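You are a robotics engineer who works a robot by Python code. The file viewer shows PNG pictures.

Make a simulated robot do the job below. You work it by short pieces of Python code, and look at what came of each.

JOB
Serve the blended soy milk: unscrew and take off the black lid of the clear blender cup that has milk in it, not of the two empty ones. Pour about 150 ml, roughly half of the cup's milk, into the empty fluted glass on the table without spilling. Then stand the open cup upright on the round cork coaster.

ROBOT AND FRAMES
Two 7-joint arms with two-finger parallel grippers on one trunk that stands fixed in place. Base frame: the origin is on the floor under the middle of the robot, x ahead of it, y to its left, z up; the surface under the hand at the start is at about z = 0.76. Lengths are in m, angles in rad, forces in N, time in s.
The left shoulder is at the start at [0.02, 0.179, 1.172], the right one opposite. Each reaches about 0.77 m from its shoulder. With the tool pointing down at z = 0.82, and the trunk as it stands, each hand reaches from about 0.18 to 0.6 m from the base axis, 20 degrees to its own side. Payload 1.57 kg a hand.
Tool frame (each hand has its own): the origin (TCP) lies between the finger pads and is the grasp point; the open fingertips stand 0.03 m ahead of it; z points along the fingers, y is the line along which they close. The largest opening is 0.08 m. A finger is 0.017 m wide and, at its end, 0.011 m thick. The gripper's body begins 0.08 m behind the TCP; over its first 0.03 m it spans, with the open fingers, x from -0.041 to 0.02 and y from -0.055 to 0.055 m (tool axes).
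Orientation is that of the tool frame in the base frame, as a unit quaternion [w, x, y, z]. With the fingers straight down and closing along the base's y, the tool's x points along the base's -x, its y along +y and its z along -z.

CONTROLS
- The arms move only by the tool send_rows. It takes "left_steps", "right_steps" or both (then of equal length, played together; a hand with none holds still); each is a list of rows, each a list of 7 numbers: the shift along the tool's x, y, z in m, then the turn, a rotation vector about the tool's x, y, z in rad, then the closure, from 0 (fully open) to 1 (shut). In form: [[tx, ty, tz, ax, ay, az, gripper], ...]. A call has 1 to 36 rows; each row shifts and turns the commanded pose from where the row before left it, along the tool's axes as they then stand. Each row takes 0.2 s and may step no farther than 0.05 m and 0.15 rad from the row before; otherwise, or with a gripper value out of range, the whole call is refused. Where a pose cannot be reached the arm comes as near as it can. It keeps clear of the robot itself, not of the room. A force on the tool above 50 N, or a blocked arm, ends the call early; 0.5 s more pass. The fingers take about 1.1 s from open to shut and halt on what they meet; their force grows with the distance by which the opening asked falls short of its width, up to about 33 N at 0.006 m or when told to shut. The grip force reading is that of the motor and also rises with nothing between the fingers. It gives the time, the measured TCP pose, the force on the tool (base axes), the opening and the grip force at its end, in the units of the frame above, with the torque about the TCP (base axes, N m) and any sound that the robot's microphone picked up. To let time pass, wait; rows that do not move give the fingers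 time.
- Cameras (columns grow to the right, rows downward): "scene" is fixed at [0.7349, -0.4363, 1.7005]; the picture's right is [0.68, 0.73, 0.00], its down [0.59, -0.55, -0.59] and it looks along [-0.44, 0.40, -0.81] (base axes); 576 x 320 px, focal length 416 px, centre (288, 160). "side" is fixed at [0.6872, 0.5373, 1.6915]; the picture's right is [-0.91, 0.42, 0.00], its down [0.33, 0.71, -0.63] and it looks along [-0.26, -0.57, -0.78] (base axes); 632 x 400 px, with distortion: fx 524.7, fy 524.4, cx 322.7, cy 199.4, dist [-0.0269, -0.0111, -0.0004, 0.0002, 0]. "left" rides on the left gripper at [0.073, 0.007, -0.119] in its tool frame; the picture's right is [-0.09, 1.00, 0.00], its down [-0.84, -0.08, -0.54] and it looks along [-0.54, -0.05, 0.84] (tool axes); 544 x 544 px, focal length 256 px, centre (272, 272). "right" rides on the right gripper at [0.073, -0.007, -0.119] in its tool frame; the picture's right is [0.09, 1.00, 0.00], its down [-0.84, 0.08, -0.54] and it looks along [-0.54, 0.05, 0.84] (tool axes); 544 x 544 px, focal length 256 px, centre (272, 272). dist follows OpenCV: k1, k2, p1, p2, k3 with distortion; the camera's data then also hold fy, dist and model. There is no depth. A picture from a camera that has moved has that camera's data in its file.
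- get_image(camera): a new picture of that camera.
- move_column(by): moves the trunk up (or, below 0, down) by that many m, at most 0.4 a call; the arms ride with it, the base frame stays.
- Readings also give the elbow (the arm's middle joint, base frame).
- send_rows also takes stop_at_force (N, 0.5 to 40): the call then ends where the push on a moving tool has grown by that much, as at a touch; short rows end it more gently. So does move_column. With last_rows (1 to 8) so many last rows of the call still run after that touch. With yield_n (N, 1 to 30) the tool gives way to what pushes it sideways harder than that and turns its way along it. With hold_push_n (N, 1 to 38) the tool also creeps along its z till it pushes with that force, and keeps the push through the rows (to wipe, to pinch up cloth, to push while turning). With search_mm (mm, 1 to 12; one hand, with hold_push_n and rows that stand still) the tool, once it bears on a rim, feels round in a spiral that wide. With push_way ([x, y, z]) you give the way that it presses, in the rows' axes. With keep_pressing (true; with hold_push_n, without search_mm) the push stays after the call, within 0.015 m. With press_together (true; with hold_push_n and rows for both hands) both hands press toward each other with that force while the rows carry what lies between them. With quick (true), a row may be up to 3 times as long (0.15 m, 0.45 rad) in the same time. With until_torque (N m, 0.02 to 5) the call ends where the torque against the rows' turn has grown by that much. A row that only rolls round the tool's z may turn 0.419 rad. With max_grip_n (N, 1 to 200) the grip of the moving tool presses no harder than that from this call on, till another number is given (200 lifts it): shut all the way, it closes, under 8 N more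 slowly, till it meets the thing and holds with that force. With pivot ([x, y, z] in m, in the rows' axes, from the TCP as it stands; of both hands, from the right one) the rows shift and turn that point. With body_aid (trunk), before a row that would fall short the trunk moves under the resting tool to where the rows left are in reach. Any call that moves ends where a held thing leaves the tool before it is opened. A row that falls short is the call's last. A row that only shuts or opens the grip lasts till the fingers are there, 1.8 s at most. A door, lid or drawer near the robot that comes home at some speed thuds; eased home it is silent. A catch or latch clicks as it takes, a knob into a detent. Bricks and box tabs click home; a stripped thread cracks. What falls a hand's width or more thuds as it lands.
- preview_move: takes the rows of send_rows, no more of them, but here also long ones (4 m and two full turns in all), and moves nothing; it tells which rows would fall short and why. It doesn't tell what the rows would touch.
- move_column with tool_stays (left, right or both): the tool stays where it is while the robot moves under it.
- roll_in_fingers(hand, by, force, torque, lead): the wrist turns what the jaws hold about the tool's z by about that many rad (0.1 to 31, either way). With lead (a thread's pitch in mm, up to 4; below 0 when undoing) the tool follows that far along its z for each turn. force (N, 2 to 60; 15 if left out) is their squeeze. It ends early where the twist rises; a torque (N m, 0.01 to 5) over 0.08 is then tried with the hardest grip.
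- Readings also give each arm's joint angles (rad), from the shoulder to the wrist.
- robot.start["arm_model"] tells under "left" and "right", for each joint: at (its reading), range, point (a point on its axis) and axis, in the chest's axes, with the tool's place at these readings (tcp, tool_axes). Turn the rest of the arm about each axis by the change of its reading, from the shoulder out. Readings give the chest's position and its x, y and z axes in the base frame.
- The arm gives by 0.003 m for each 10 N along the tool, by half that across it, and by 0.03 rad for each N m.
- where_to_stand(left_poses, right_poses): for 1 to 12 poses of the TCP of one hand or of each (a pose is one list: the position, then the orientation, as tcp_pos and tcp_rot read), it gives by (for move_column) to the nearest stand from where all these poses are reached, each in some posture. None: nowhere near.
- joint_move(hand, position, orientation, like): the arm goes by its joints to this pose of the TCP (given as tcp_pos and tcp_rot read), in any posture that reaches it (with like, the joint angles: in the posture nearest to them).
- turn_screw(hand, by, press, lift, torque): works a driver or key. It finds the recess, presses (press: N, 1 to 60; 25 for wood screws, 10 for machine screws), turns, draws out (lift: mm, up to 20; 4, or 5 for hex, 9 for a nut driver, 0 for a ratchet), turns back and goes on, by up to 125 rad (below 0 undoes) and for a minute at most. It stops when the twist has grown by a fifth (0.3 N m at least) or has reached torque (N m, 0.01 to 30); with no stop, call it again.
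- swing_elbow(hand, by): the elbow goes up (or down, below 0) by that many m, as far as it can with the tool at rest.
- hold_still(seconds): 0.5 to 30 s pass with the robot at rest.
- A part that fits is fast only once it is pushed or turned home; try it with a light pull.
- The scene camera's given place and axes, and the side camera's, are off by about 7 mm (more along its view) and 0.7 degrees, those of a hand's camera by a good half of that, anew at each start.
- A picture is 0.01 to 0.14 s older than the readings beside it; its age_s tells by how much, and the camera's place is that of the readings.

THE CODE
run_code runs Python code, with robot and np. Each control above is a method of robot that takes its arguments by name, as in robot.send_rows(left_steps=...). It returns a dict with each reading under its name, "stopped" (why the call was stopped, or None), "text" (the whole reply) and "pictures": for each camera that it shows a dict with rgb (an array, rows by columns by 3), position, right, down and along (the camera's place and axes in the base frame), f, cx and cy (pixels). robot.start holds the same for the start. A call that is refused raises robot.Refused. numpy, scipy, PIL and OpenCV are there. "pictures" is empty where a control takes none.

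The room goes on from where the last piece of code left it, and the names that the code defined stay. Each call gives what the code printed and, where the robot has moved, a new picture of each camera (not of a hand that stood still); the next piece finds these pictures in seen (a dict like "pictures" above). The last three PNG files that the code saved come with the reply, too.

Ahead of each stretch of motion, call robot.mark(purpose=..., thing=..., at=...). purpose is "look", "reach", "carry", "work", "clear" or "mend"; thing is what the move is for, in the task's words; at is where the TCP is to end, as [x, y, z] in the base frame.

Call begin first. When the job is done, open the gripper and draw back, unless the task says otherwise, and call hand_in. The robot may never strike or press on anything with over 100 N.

Request:
begin()

```text
The code runs in /workdir/runs/start0.
clock: 0.0
left_tcp_pos: [0.4466, 0.3287, 1.1418]
left_tcp_rot: [0.0, 0.0, 1.0, 0.0]
left_wrist_force: [0.6, -0.7, -0.4]
left_wrist_torque: [0.01, 0.02, 0.02]
left_width: 0.0799
left_finger_force: 0.0
left_joint angles: [1.876, 0.906, -1.41, 1.25, 1.63, -2.011, 0.374]
left_elbow: [0.2143, 0.3923, 1.2379]
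right_tcp_pos: [0.4495, -0.1076, 1.182]
right_tcp_rot: [0.0, 0.001, 1.0, -0.001]
right_wrist_force: [-1.0, -0.2, -0.7]
right_wrist_torque: [0.01, 0.02, 0.02]
right_width: 0.0798
right_finger_force: 0.1
right_joint angles: [1.92, 0.436, -1.353, 1.246, -1.365, 2.011, -2.248]
right_elbow: [0.2767, -0.2775, 1.2728]
trunk travel left (down, up): [-0.225, 0.345]
chest position: [0.0002, 0.0004, 1.171]
chest axes: [[1.0, -0.0002, 0.0], [0.0002, 1.0, 0.0], [0.0, 0.0, 1.0]]
at 0 s; pictures: scene, right, left, side
```

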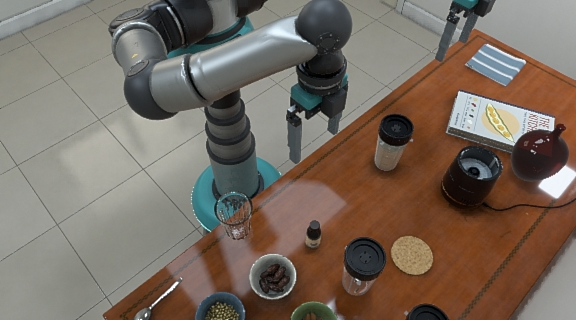

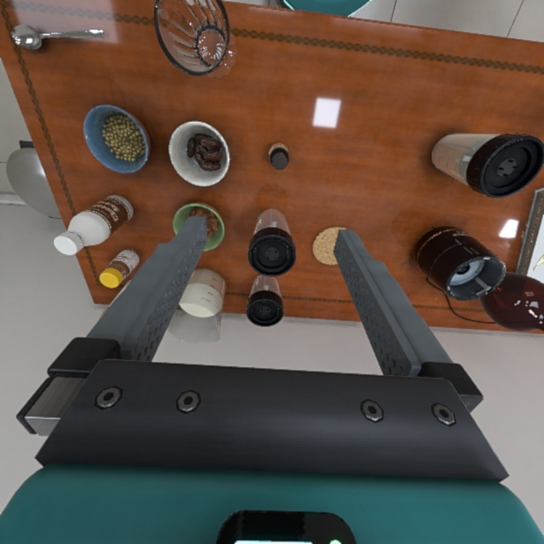

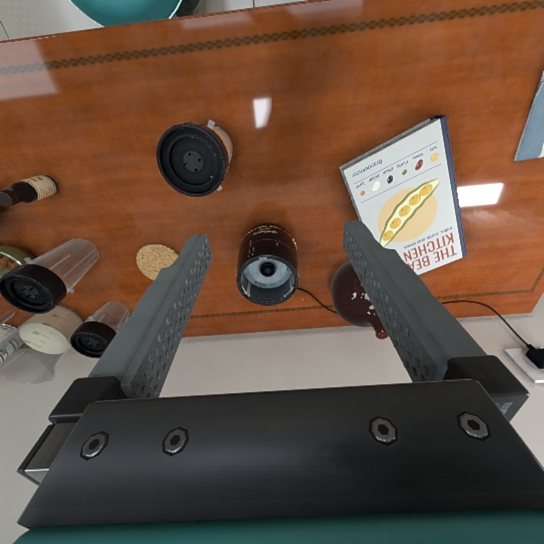

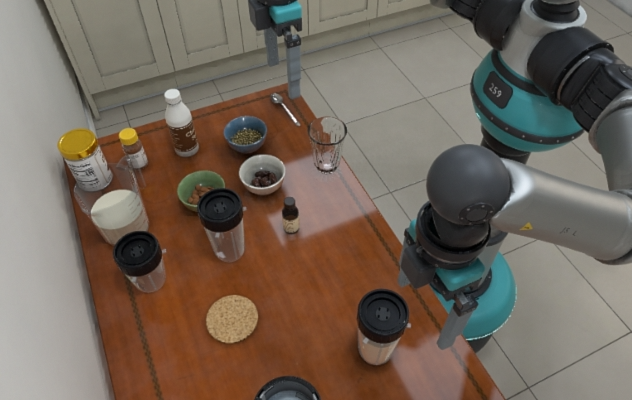

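```python
from PIL import Image
import cv2, json
S=robot.start
print(S.keys())
print(S['text'] if 'text' in S else '')
P=S['pictures']
for k,v in P.items():
    print(k,{a:b for a,b in v.items() if a!='rgb'})
def crop(p,x0,y0,x1,y1,s,name):
    im=Image.fromarray(np.asarray(p['rgb']).astype(np.uint8)).crop((x0,y0,x1,y1)).resize(((x1-x0)*s,(y1-y0)*s),Image.BICUBIC)
    im.save(name); return im
crop(P['scene'],180,90,520,320,4,'a.png')
crop(P['side'],150,90,450,400,4,'b.png')
print(S['arm_model'])
```

```text
dict_keys(['stopped', 'text', 'clock', 'left_tcp_pos', 'left_tcp_rot', 'left_wrist_force', 'left_wrist_torque', 'left_width', 'left_finger_force', 'left_joint angles', 'left_elbow', 'right_tcp_pos', 'right_tcp_rot', 'right_wrist_force', 'right_wrist_torque', 'right_width', 'right_finger_force', 'right_joint angles', 'right_elbow', 'trunk travel left (down, up)', 'chest position', 'chest axes', 'pictures', 'arm_model'])
clock: 0.0
left_tcp_pos: [0.4466, 0.3287, 1.1418]
left_tcp_rot: [0.0, 0.0, 1.0, 0.0]
left_wrist_force: [0.6, -0.7, -0.4]
left_wrist_torque: [0.01, 0.02, 0.02]
left_width: 0.0799
left_finger_force: 0.0
left_joint angles: [1.876, 0.906, -1.41, 1.25, 1.63, -2.011, 0.374]
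left_elbow: [0.2143, 0.3923, 1.2379]
right_tcp_pos: [0.4495, -0.1076, 1.182]
right_tcp_rot: [0.0, 0.001, 1.0, -0.001]
right_wrist_force: [-1.0, -0.2, -0.7]
right_wrist_torque: [0.01, 0.02, 0.02]
right_width: 0.0798
right_finger_force: 0.1
right_joint angles: [1.92, 0.436, -1.353, 1.246, -1.365, 2.011, -2.248]
right_elbow: [0.2767, -0.2775, 1.2728]
trunk travel left (down, up): [-0.225, 0.345]
chest position: [0.0002, 0.0004, 1.171]
chest axes: [[1.0, -0.0002, 0.0], [0.0002, 1.0, 0.0], [0.0, 0.0, 1.0]]
scene {'position': array([ 0.7349, -0.4363,  1.7005]), 'right': array([0.6794, 0.7338, 0.    ]), 'down': array([ 0.5908, -0.5471, -0.593 ]), 'along': array([-0.4351,  0.4029, -0.8052]), 'f': 416.2, 'cx': 288.0, 'cy': 160.0, 'age_s': 0.044}
right {'position': array([ 0.3753, -0.1139,  1.3008]), 'right': array([-0.0901,  0.996 ,  0.0014]), 'down': array([0.8371, 0.0749, 0.5419]), 'along': array([ 0.5396,  0.05  , -0.8404]), 'f': 256.2, 'cx': 272.0, 'cy': 272.0, 'age_s': 0.024}
left {'position': array([0.3731, 0.3353, 1.2629]), 'right': array([9.120e-02, 9.958e-01, 3.000e-04]), 'down': array([ 0.8377, -0.0768,  0.5407]), 'along': array([ 0.5385, -0.0491, -0.8412]), 'f': 256.2, 'cx': 272.0, 'cy': 272.0, 'age_s': 0.017}
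side {'position': array([0.6872, 0.5373, 1.6915]), 'right': array([-0.9077,  0.4196,  0.    ]), 'down': array([ 0.3268,  0.7069, -0.6273]), 'along': array([-0.2632, -0.5694, -0.7788]), 'f': 524.7, 'cx': 322.7, 'cy': 199.4, 'fy': 524.4, 'dist': array([-0.0269, -0.0111, -0.0004,  0.0002,  0.    ]), 'model': 'radial', 'age_s': 0.045}
{'left': {'at': [1.8764, 0.90548, -1.41005, 1.25, 1.63101, -2.0101, 0.37315], 'range': [[-1.15192, 2.96706], [-0.40143, 2.56563], [-2.56563, 2.56563], [0.03491, 2.51327], [-2.86234, 2.86234], [-2.00713, 2.00713], [-3.00197, 3.00197]], 'point': [[0.02, 0.1132, 0.0], [0.02, 0.1792, 0.0], [0.0714, 0.2479, 0.0162], [0.211, 0.3911, 0.065], [0.2932, 0.3892, 0.1031], [0.4472, 0.3289, 0.1809], [0.4472, 0.3289, 0.1259]], 'axis': [[0.0, -1.0, 0.0], [-0.3009, 0.0, 0.9537], [-0.5887, -0.7867, -0.1858], [0.4172, -0.0988, -0.9034], [-0.8427, 0.3302, -0.4252], [-0.3648, -0.9311, 0.0], [0.0, 0.0, 1.0]], 'slides': [False, False, False, False, False, False, False], 'tcp': [0.4472, 0.3289, -0.0291], 'tool_axes': [[-1.0, 0.0003, 0.0], [0.0003, 1.0, 0.0], [0.0, 0.0, -1.0]]}, 'right': {'at': [1.92039, 0.43686, -1.35246, 1.24686, -1.36537, 2.00992, -2.24886], 'range': [[-1.15192, 2.96706], [-0.40143, 2.56563], [-2.56563, 2.56563], [0.03491, 2.51327], [-2.86234, 2.86234], [-2.00713, 2.00713], [-3.00197, 3.00197]], 'point': [[0.02, -0.1132, 0.0], [0.02, -0.1792, 0.0], [0.0944, -0.2162, 0.0271], [0.2768, -0.2774, 0.1002], [0.3457, -0.2361, 0.142], [0.4496, -0.1075, 0.2199], [0.4496, -0.1074, 0.1649]], 'axis': [[0.0, -1.0, 0.0], [0.3426, 0.0, -0.9395], [0.8513, -0.423, 0.3104], [-0.4205, -0.1963, 0.8858], [0.5684, 0.7039, 0.4259], [-0.7781, 0.6282, 0.0001], [0.0004, 0.0006, -1.0]], 'slides': [False, False, False, False, False, False, False], 'tcp': [0.4497, -0.1073, 0.0099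], 'tool_axes': [[-1.0, 0.0012, -0.0004], [0.0012, 1.0, 0.0006], [0.0004, 0.0006, -1.0]]}}
at 0 s; pictures: a.png, b.png
```

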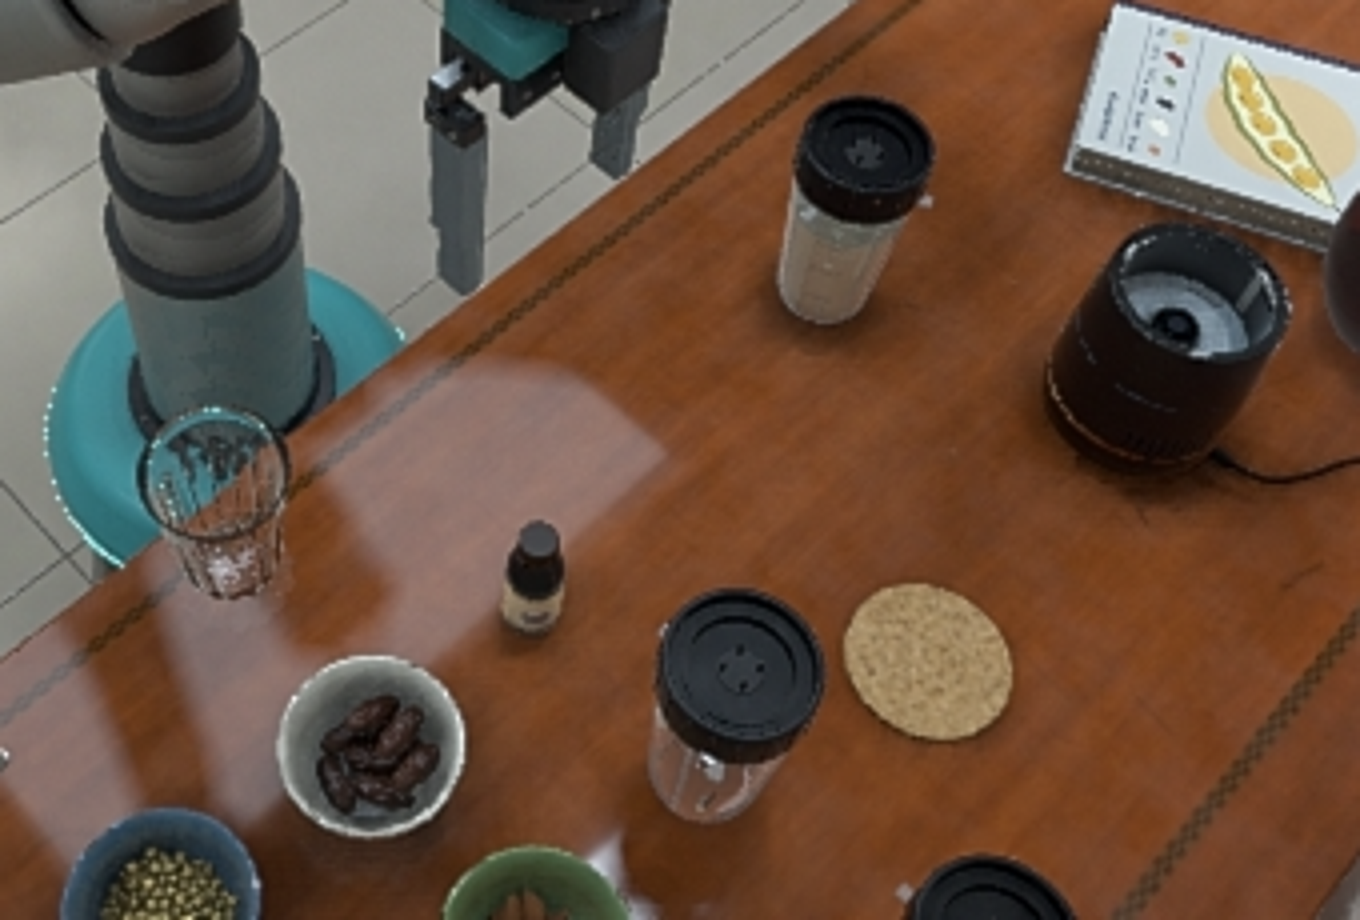

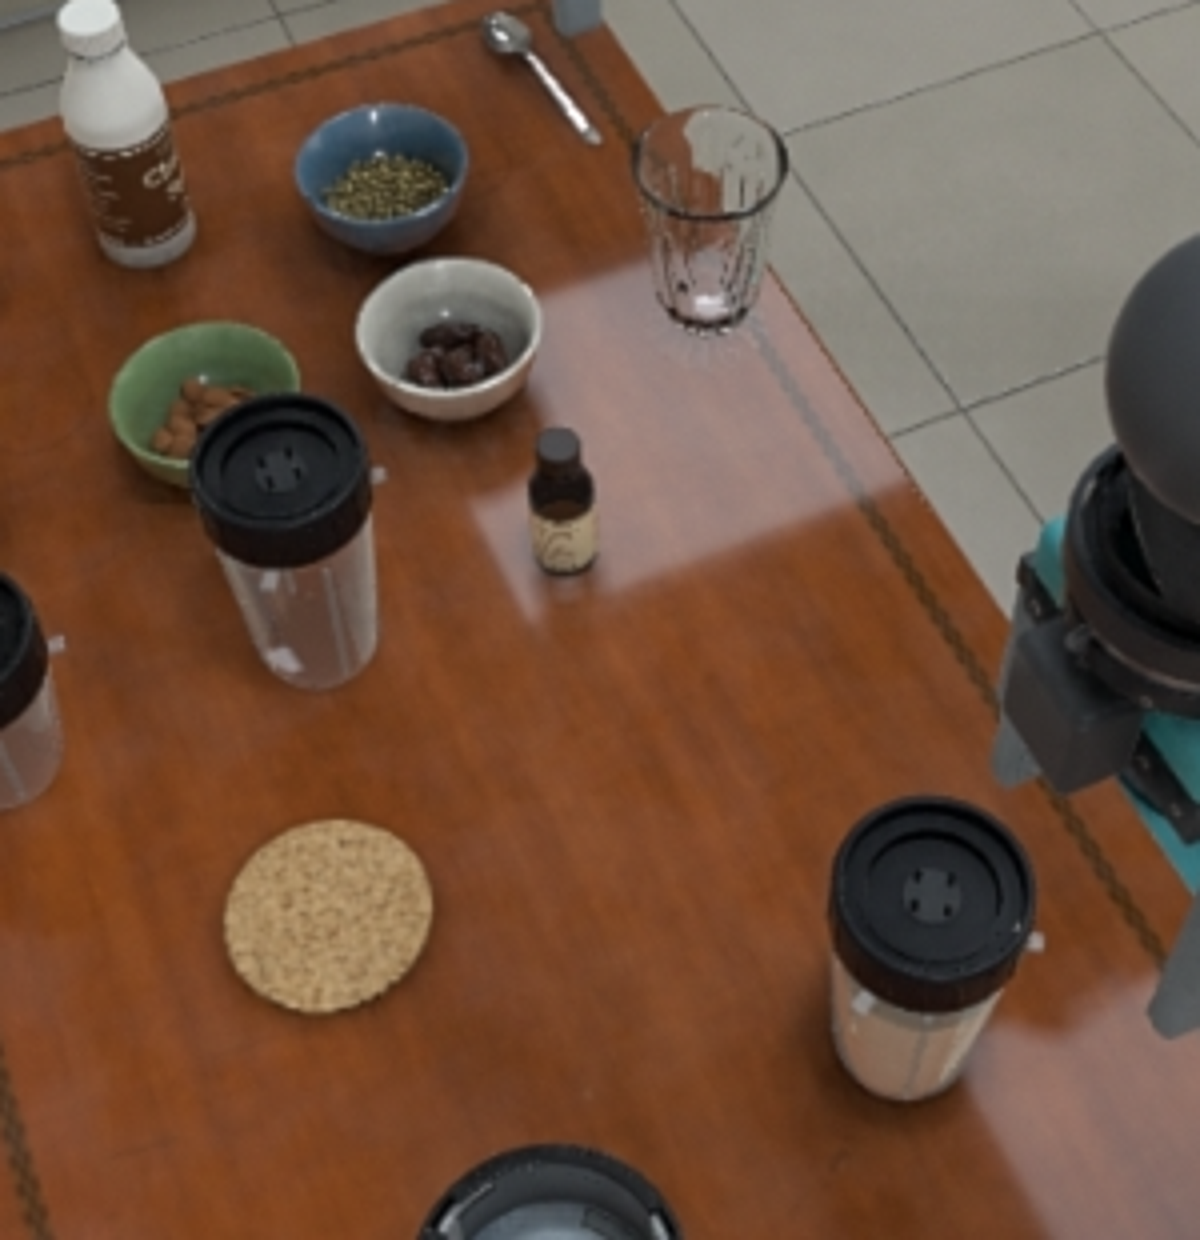

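```python
def grid(p,x0,y0,x1,y1,s,name,step=10,gain=1.0):
    a=np.asarray(p['rgb']).astype(np.float32)
    if gain!=1.0: a=255*(a/255)**(1/gain)
    im=Image.fromarray(a.astype(np.uint8)).crop((x0,y0,x1,y1)).resize(((x1-x0)*s,(y1-y0)*s),Image.BICUBIC)
    from PIL import ImageDraw
    d=ImageDraw.Draw(im)
    for x in range((x0//step+1)*step,x1,step):
        d.line([((x-x0+.5)*s,0),((x-x0+.5)*s,8)],fill=(255,255,0)); d.text(((x-x0+.5)*s+2,8),str(x),fill=(255,255,0))
    for y in range((y0//step+1)*step,y1,step):
        d.line([(0,(y-y0+.5)*s),(8,(y-y0+.5)*s)],fill=(255,255,0)); d.text((10,(y-y0+.5)*s-4),str(y),fill=(255,255,0))
    if name: im.save(name)
    return im
grid(P['left'],140,105,250,215,9,'a.png',gain=1.6)
grid(P['right'],425,115,544,215,9,'b.png',gain=1.6)
grid(P['right'],140,0,250,90,9,'c.png',gain=1.3)
```

```text
at 0 s; pictures: a.png, b.png, c.png
```

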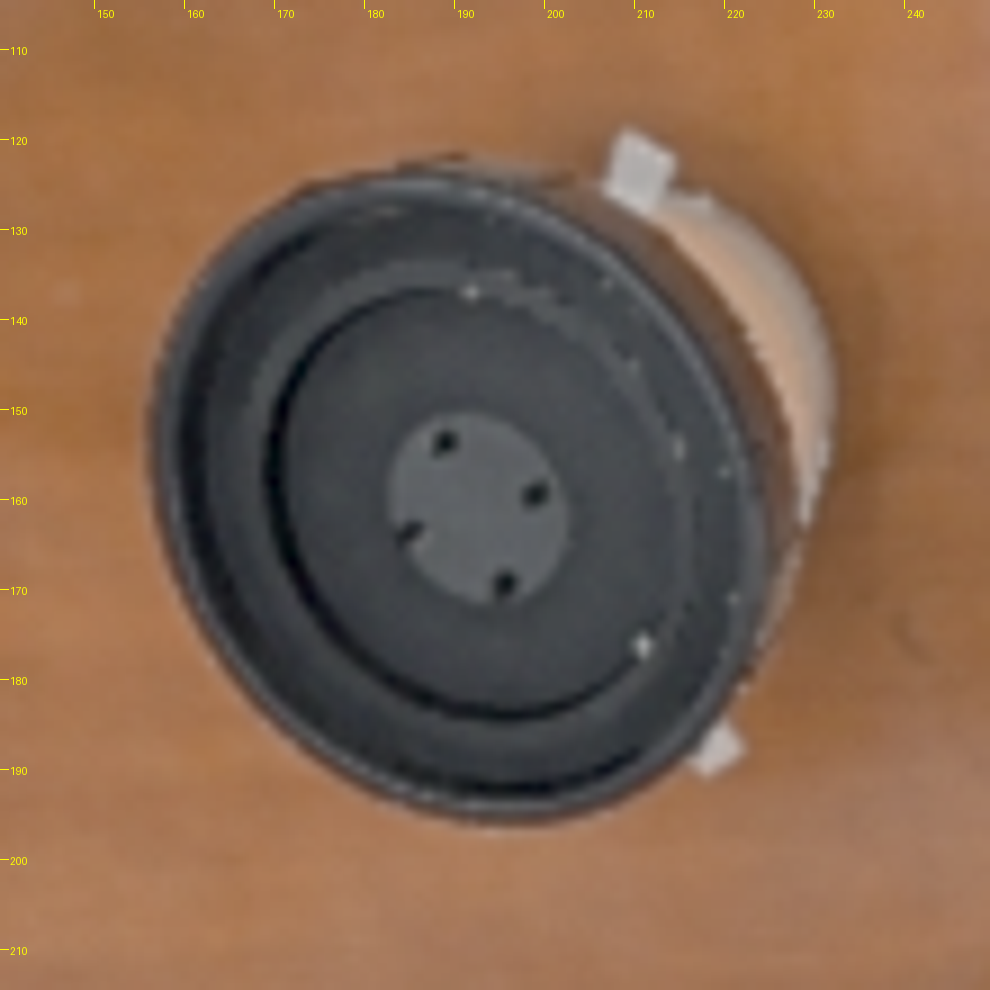

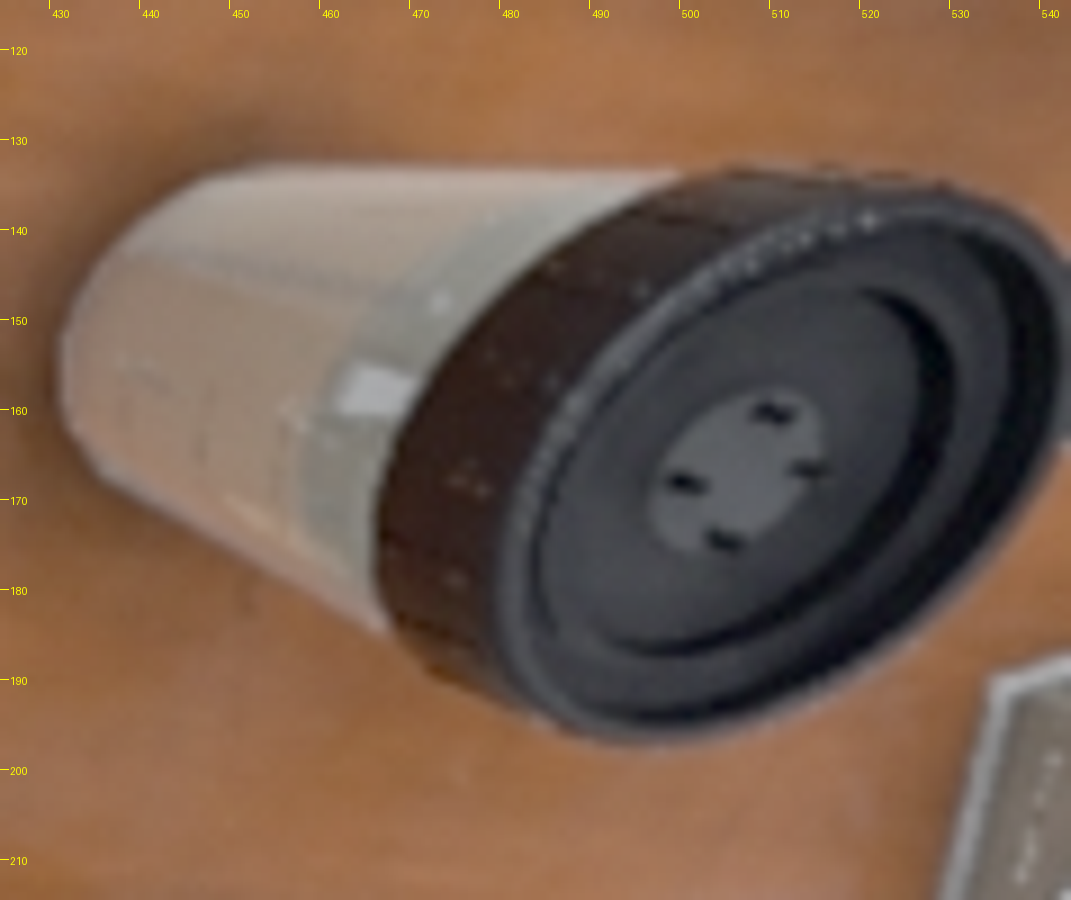

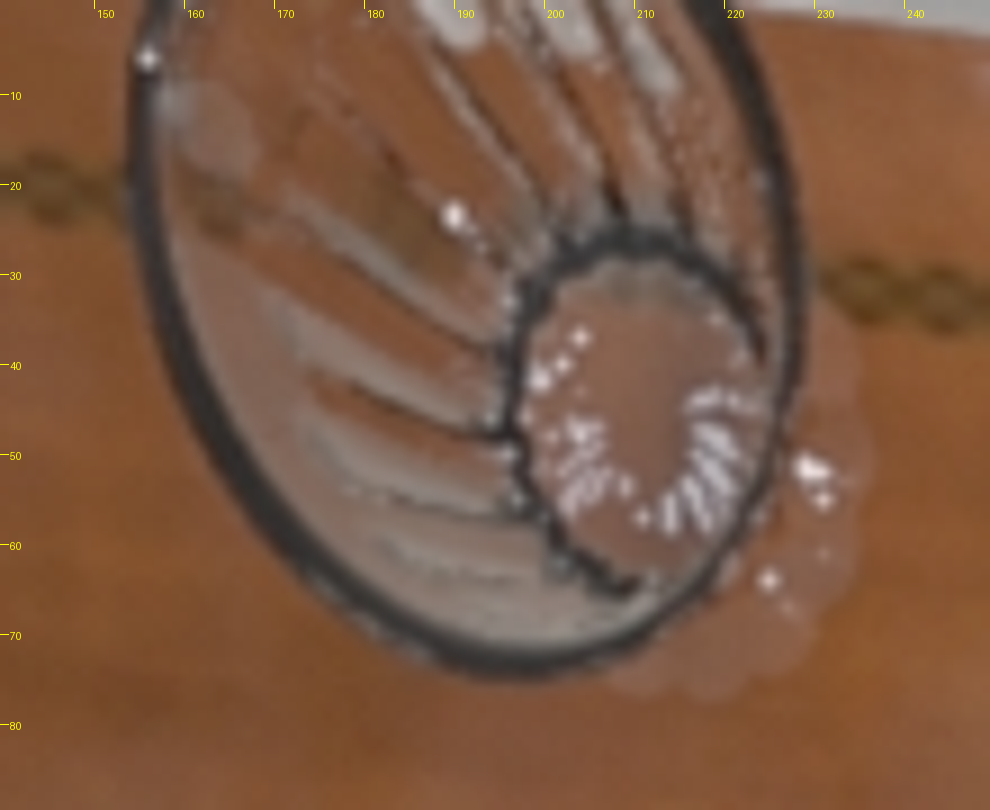

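```python
grid(P['scene'],360,105,430,180,12,'a.png',gain=1.6)
grid(P['side'],345,280,420,375,11,'b.png',gain=1.6)
im1=grid(P['side'],298,108,358,183,10,None,gain=1.3)
im2=grid(P['scene'],204,178,264,253,10,None,gain=1.3)
im=Image.new('RGB',(1200,750)); im.paste(im1,(0,0)); im.paste(im2,(600,0)); im.save('c.png')
```

```text
at 0 s; pictures: a.png, b.png, c.png
```

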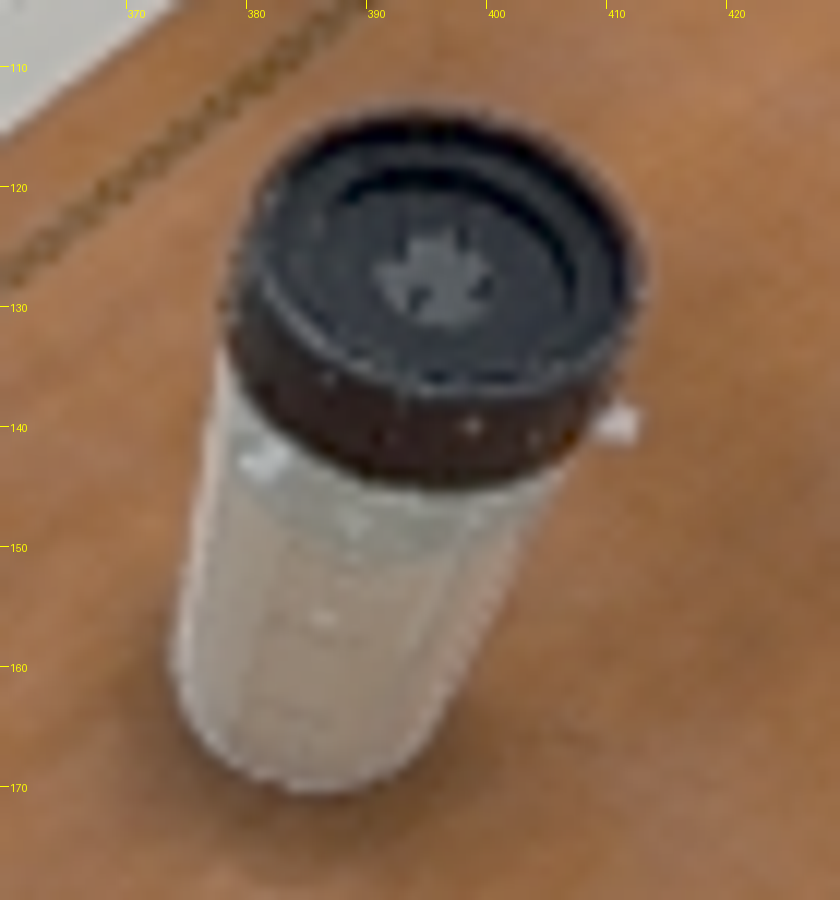

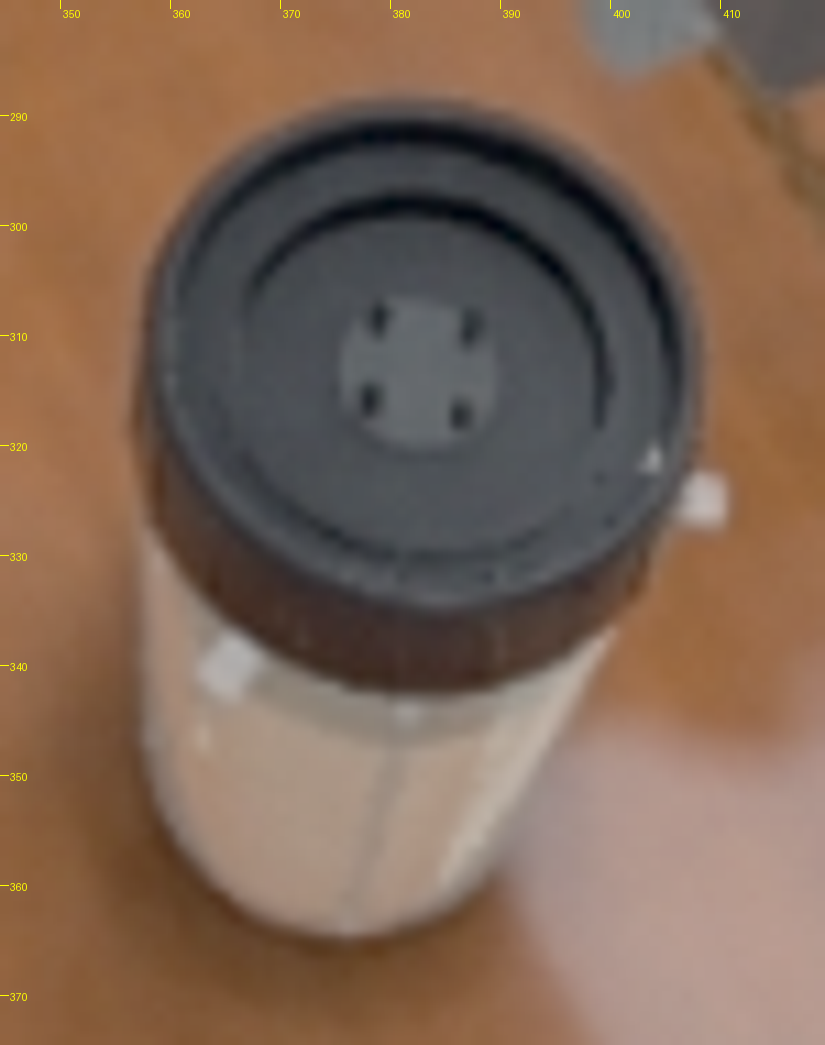

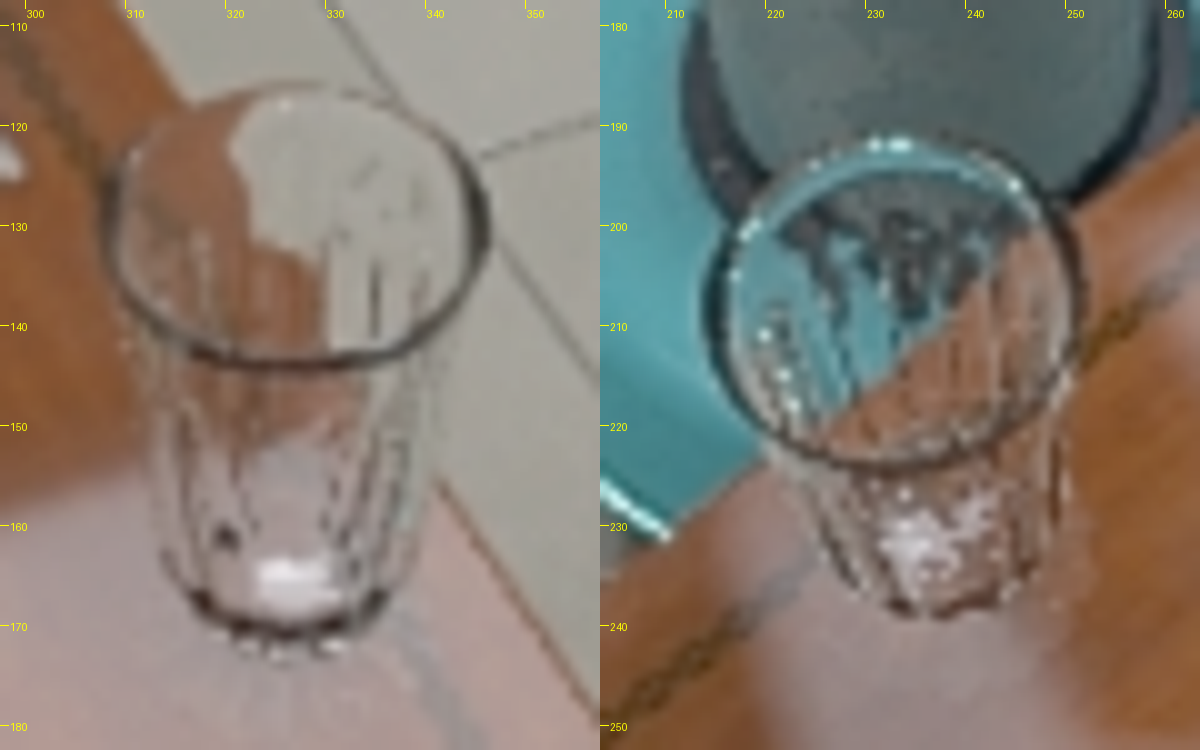

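```python
from scipy.spatial.transform import Rotation as Rot
from scipy.optimize import least_squares
def camR(p): 
    M=np.array([p['right'],p['down'],p['along']],float)
    u,s,vt=np.linalg.svd(M); return u@vt
def proj(p,X):
    X=np.atleast_2d(X); c=(X-np.array(p['position']))@camR(p).T
    x=c[:,0]/c[:,2]; y=c[:,1]/c[:,2]
    if 'dist' in p:
        k1,k2,p1,p2,k3=p['dist']; r2=x*x+y*y; f=1+k1*r2+k2*r2**2+k3*r2**3
        x,y=x*f+2*p1*x*y+p2*(r2+2*x*x), y*f+p1*(r2+2*y*y)+2*p2*x*y
    return np.stack([p['f']*x+p['cx']-.5,p.get('fy',p['f'])*y+p['cy']-.5],1)
def ray(p,u,v):
    x=(u+.5-p['cx'])/p['f']; y=(v+.5-p['cy'])/p.get('fy',p['f'])
    if 'dist' in p:
        q=cv2.undistortPoints(np.array([[[x,y]]],float),np.eye(3),np.array(p['dist']))[0,0]; x,y=q
    d=camR(p).T@np.array([x,y,1]); return np.array(p['position']),d/np.linalg.norm(d)
def onz(p,u,v,z):
    o,d=ray(p,u,v); return o+d*(z-o[2])/d[2]
def tri(obs):
    A=np.zeros((3,3));b=np.zeros(3)
    for p,u,v in obs:
        o,d=ray(p,u,v);M=np.eye(3)-np.outer(d,d);A+=M;b+=M@o
    X=np.linalg.solve(A,b)
    return X,[np.round(proj(p,X)[0]-[u,v],1) for p,u,v in obs]
L,R_,SC,SD=P['left'],P['right'],P['scene'],P['side']
print('lid ctr',tri([(L,192.5,161),(R_,506.5,167),(SC,395.6,127.6),(SD,382.5,313.5)]))
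print('lid ctr',tri([(L,192.5,161),(R_,506.5,167)]))
print('lid ctr',tri([(SC,395.6,127.6),(SD,382.5,313.5)]))
print('glass rim',tri([(SC,232.7,207.5),(SD,326.8,130)]))
im1=grid(SD,195,285,270,355,7,None); im2=grid(SC,380,225,445,285,7,None); im3=grid(L,125,230,195,295,7,None); im4=grid(R_,300,215,360,280,7,None)
im=Image.new('RGB',(1100,1000)); im.paste(im1,(0,0)); im.paste(im2,(550,0)); im.paste(im3,(0,500)); im.paste(im4,(550,500)); im.save('a.png')
im1=grid(SD,185,175,260,245,7,None,gain=1.6); im2=grid(SC,335,228,400,298,7,None,gain=1.6); im3=grid(L,0,250,75,320,7,None,gain=1.6); im4=grid(R_,238,215,308,285,7,None,gain=1.6)
im=Image.new('RGB',(1100,1000)); im.paste(im1,(0,0)); im.paste(im2,(550,0)); im.paste(im3,(0,500)); im.paste(im4,(550,500)); im.save('b.png')
```

```text
lid ctr (array([0.42300176, 0.22675444, 0.90852644]), [array([-1.4,  0.8]), array([-5. ,  3.3]), array([1.7, 1. ]), array([ 6.7, -1.3])])
lid ctr (array([0.41986313, 0.22951036, 0.91088986]), [array([-0.4, -1.7]), array([-0.7,  1.5])])
lid ctr (array([0.42665286, 0.2233319 , 0.90982989]), [array([2.2, 2.1]), array([ 3.8, -2.6])])
glass rim (array([ 0.32363568, -0.21398549,  0.90026572]), [array([1.8, 2.1]), array([ 2.2, -1.7])])
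at 0 s; pictures: a.png, b.png
```

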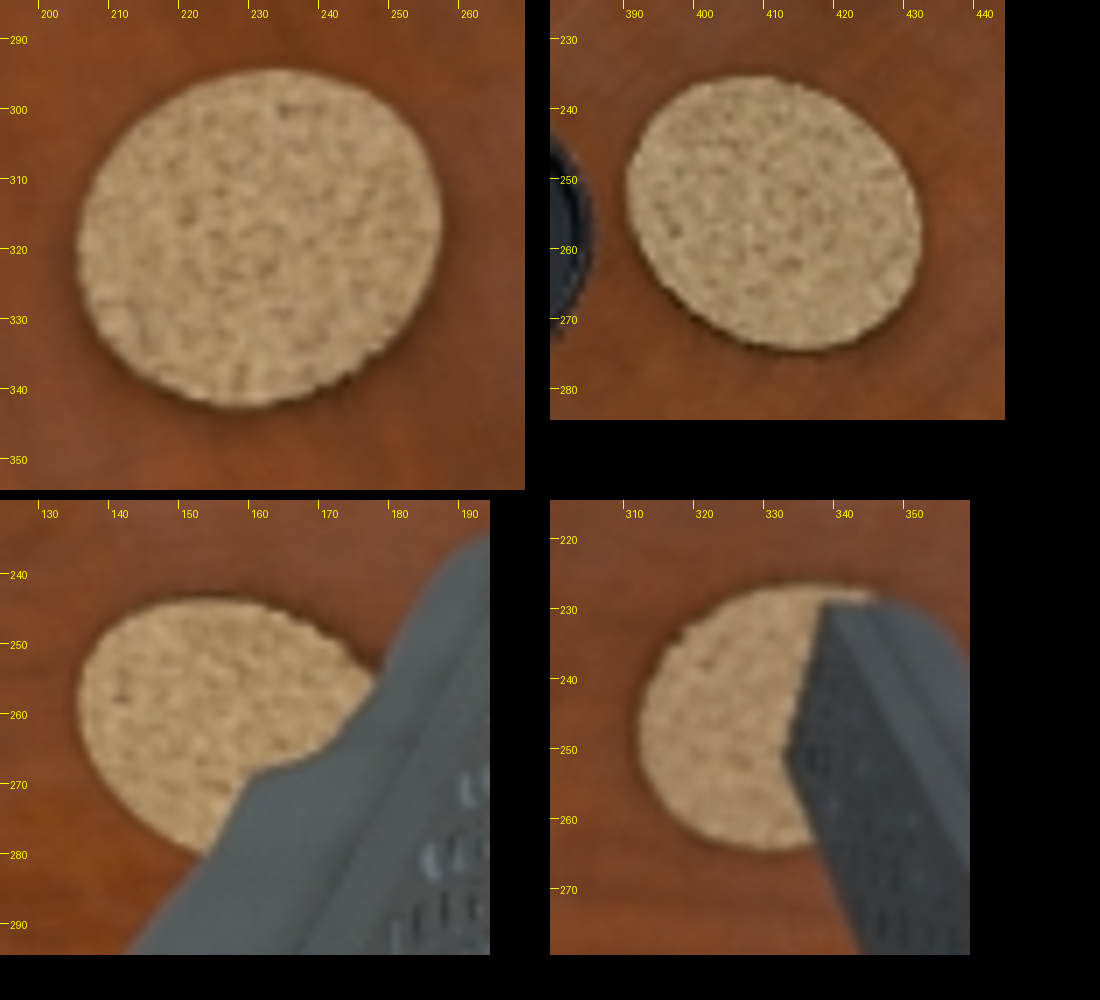

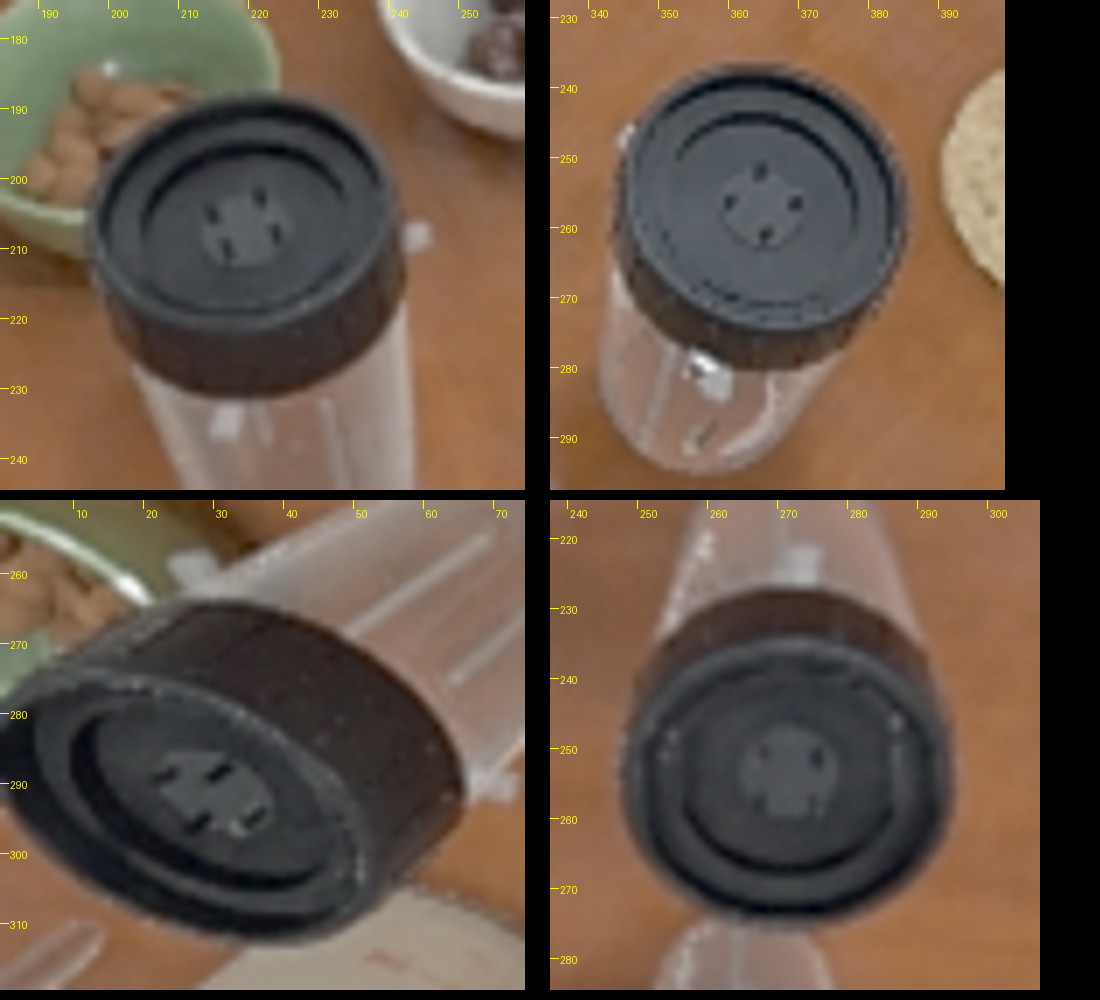

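```python
def panel(items,name,cols=3,size=400):
    rows=(len(items)+cols-1)//cols
    im=Image.new('RGB',(cols*size,rows*size))
    for i,(p,u,v,h,g) in enumerate(items):
        s=size//(2*h)
        im.paste(grid(p,int(u-h),int(v-h),int(u+h),int(v+h),s,None,gain=g,step=5 if h<=20 else 10),((i%cols)*size,(i//cols)*size))
    im.save(name)
panel([(SC,314,230,20,1.5),(SD,290,208,20,1.5),(R_,279,157,20,1.5),(L,15,198,20,1.5),(SD,138,250,20,1.6),(R_,265,308,20,1.6),(L,90,341,20,1.6),(SC,472,170,20,1.5),(L,267,268,20,1.5)],'a.png')
panel([(R_,463,268,20,1.5),(SC,294,150,20,1.3),(SC,333,122,20,1.3),(SC,441,50,20,1.3),(SD,294,85,20,1.3),(SD,273,55,20,1.3),(SD,445,337,20,1.3),(SD,404,275,20,1.3),(SC,475,20,20,1.3)],'b.png')
for nm,p in (('sc',SC),('sd',SD)):
    for h in ('left','right'):
        t=np.array(S[h+'_tcp_pos'])
        for sy in (-1,1):
            print(nm,h,sy,np.round(proj(p,t+[0,sy*0.0455,-0.03]),1))
```

```text
sc left -1 [[442.9  59. ]]
sc left 1 [[466.8  40.6]]
sc right -1 [[296.  160.5]]
sc right 1 [[334.4 131.6]]
sd left -1 [[411.  282.6]]
sd left 1 [[451.2 344.7]]
sd right -1 [[278.  63.]]
sd right 1 [[299.5  95.3]]
at 0 s; pictures: a.png, b.png
```

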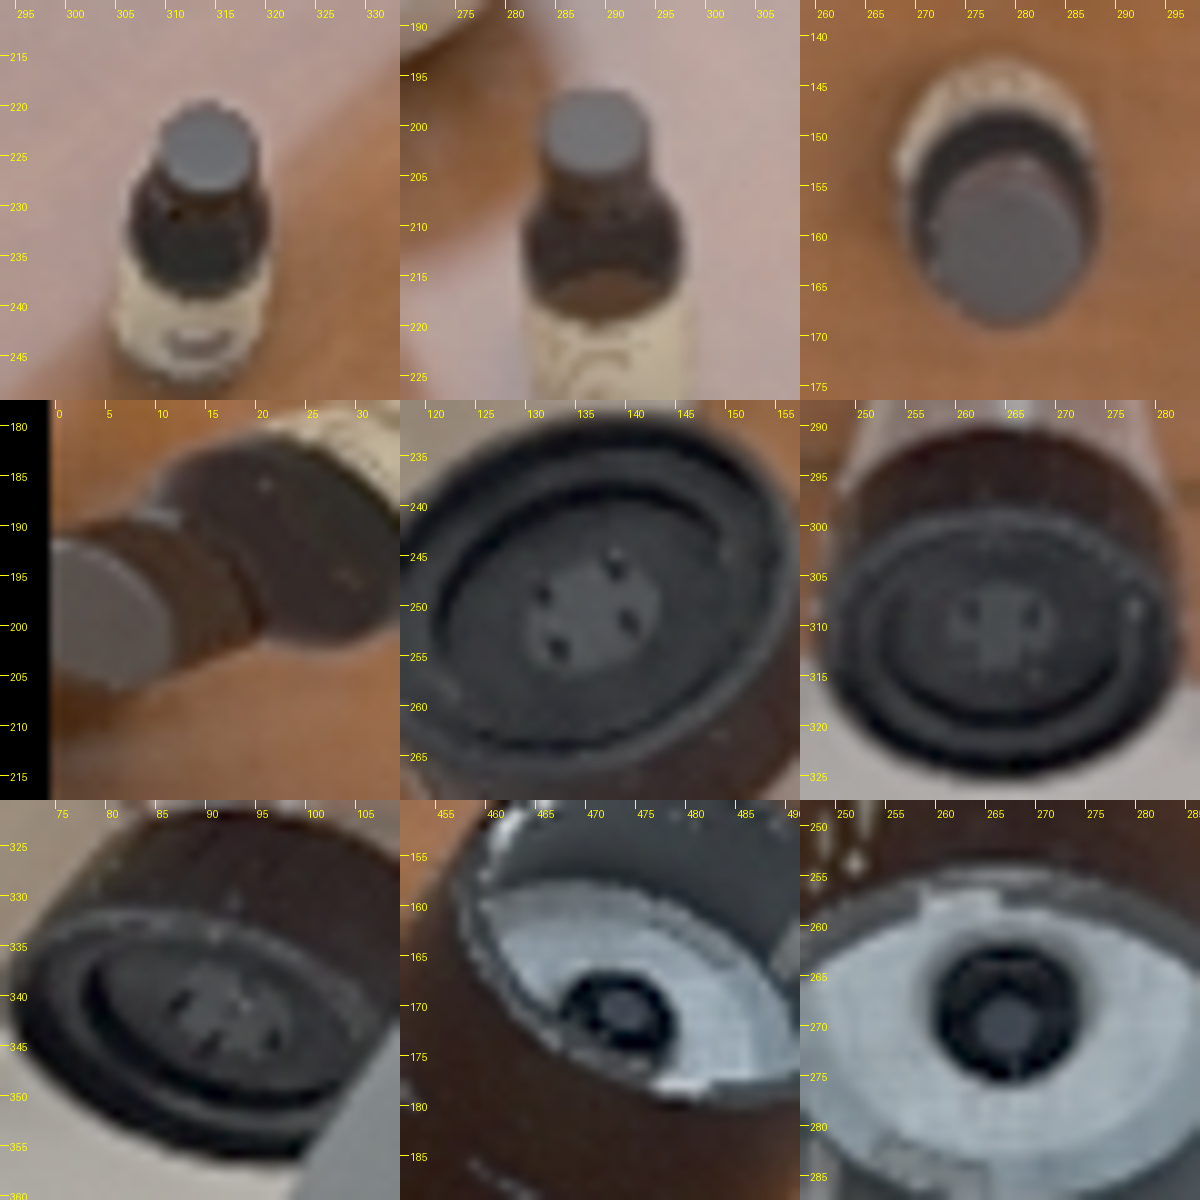

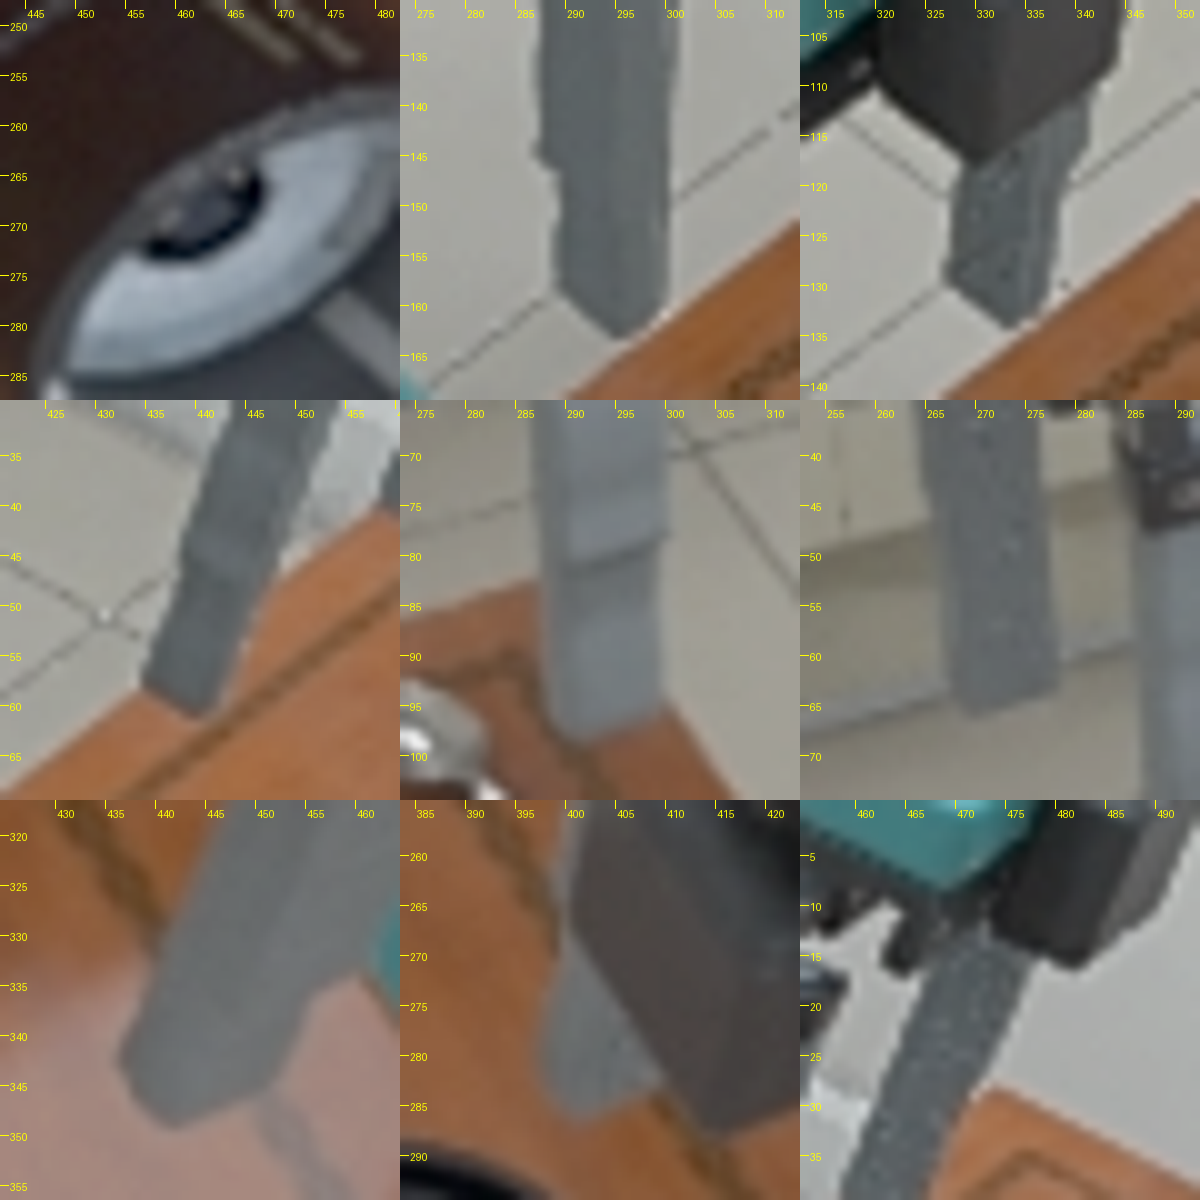

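```python
def adj(p,q):
    # q: rot (cam axes) 3, shift (cam axes) 3
    M=camR(p); M2=Rot.from_rotvec(q[:3]).as_matrix()@M
    o=dict(p); o['right'],o['down'],o['along']=M2; o['position']=np.array(p['position'])+M.T@q[3:]
    return o
cams=['left','right','scene','side']
feat={'lid':{'left':(192.5,161),'right':(506.5,167),'scene':(395.6,127.6),'side':(382.5,313.5)},
'e1':{'left':(30.5,291.5),'right':(271.7,253.2),'scene':(364.8,257.2),'side':(219.3,207.3)},
'e2':{'left':(92.3,341.7),'right':(264.5,310),'side':(136.6,251)},
'bot':{'scene':(314.2,224.2),'side':(288.2,200.5),'right':(279,162.2),'left':(2,198.8)},
'bl':{'scene':(473.4,170.3),'left':(266.2,269.7),'right':(461.7,268.2)}}
tl=np.array(S['left_tcp_pos']); tr=np.array(S['right_tcp_pos'])
known=[('scene',tr+[0,-.0455,-.03],(294.3,158.5)),('scene',tr+[0,.0455,-.03],(331.8,130.2)),('scene',tl+[0,-.0455,-.03],(438.8,58.2)),
('side',tr+[0,.0455,-.03],(293.7,94.5)),('side',tr+[0,-.0455,-.03],(272.7,62.5)),('side',tl+[0,.0455,-.03],(444,343.5)),('side',tl+[0,-.0455,-.03],(404.2,281.3))]
# coaster outline
def coaster_pts(p,box,keep=None):
    x0,y0,x1,y1=box
    a=np.asarray(p['rgb']).astype(np.float32)[y0:y1,x0:x1]
    s=8; b=cv2.resize(a,None,fx=s,fy=s,interpolation=cv2.INTER_CUBIC)
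    m=((b[...,1]>105)&(b[...,0]>b[...,2]+30)).astype(np.uint8)
    c=max(cv2.findContours(m,cv2.RETR_EXTERNAL,cv2.CHAIN_APPROX_NONE)[0],key=len)[:,0,:]
    c=(c+.5)/s-.5+[x0,y0]
    if keep: c=c[keep(c)]
    return c[::len(c)//16]
co={'side':coaster_pts(SD,(195,285,270,355)),'scene':coaster_pts(SC,(387,228,445,285)),
'left':coaster_pts(L,(125,230,195,295),lambda c:(c[:,0]<152)|(c[:,1]<252)),'right':coaster_pts(R_,(300,215,360,280),lambda c:c[:,0]<331)}
names=list(feat)
def unpack(x):
    q={c:x[6*i:6*i+6] for i,c in enumerate(cams)}
    return q,{n:x[24+3*i:27+3*i] for i,n in enumerate(names)},x[24+3*len(names):]
def res(x):
    q,X,cs=unpack(x); C={c:adj(P[c],q[c]) for c in cams}; r=[]
    for n in names:
        for c,uv in feat[n].items(): r+=list((proj(C[c],X[n])[0]-uv)/0.5)
    for c,Xk,uv in known: r+=list((proj(C[c],Xk)[0]-uv)/0.8)
    for c,pts in co.items():
        for u,v in pts: r.append((np.linalg.norm(onz(C[c],u,v,cs[2])[:2]-cs[:2])-cs[3])/0.002)
    for c in cams:
        k=0.55 if c in('left','right') else 1
        r+=list(q[c][:3]/(np.radians(.45)*k))+list(q[c][3:]/(np.array([.004,.004,.007])*k))
    r.append((cs[2]-0.766)/0.006)
    return np.array(r)
x0=np.r_[np.zeros(24),np.concatenate([tri([(P[c],*uv) for c,uv in feat[n].items()])[0] for n in names]),0.62,0.06,0.765,0.05]
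sol=least_squares(res,x0)
Q,X,cs=unpack(sol.x); np.set_printoptions(precision=4,suppress=True,linewidth=160)
print(Q,X,cs,sol.cost,len(sol.fun)); print(sol.fun[:50].round(1))
cov=np.linalg.inv(sol.jac.T@sol.jac); print(np.sqrt(np.diag(cov))[24:])
C={c:adj(P[c],Q[c]) for c in cams}
```

```text
{'left': array([-0.0025, -0.0016, -0.003 , -0.0018, -0.0011,  0.011 ]), 'right': array([ 0.0074, -0.0013,  0.0027,  0.    ,  0.0033,  0.0046]), 'scene': array([-0.0005, -0.0052, -0.0043, -0.0007,  0.0029, -0.0081]), 'side': array([ 0.    , -0.0099,  0.0019,  0.0014,  0.001 , -0.0023])} {'lid': array([0.4249, 0.2304, 0.9083]), 'e1': array([ 0.5985, -0.0924,  0.9076]), 'e2': array([ 0.7674, -0.0923,  0.8655]), 'bot': array([ 0.4583, -0.0934,  0.8556]), 'bl': array([0.6251, 0.3014, 0.8569])} [0.6454 0.0586 0.7637 0.0492] 15.588324315294544 142
[-0.2  0.3 -0.5 -0.2  0.4 -0.8  0.5  0.2 -0.2 -0.6 -0.1  0.8 -0.1 -0.1  0.   0.3  0.  -0.3  0.2 -0.  -0.3 -0.2 -0.6  0.1  0.7 -0.7  0.1  0.1  0.5  0.5 -0.1
  0.5 -0.1 -0.2  0.4  0.3 -0.2  0.6  0.1  0.1  0.1  0.1 -0.   0.4 -0.4  0.1 -0.2 -0.3 -0.1  0.3]
[0.0011 0.001  0.0017 0.0011 0.0013 0.0017 0.0016 0.0017 0.0023 0.0012 0.0013 0.0019 0.0015 0.0014 0.0024 0.0014 0.0013 0.0022 0.0003]
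at 0 s; pictures: none, as the robot has not moved
```

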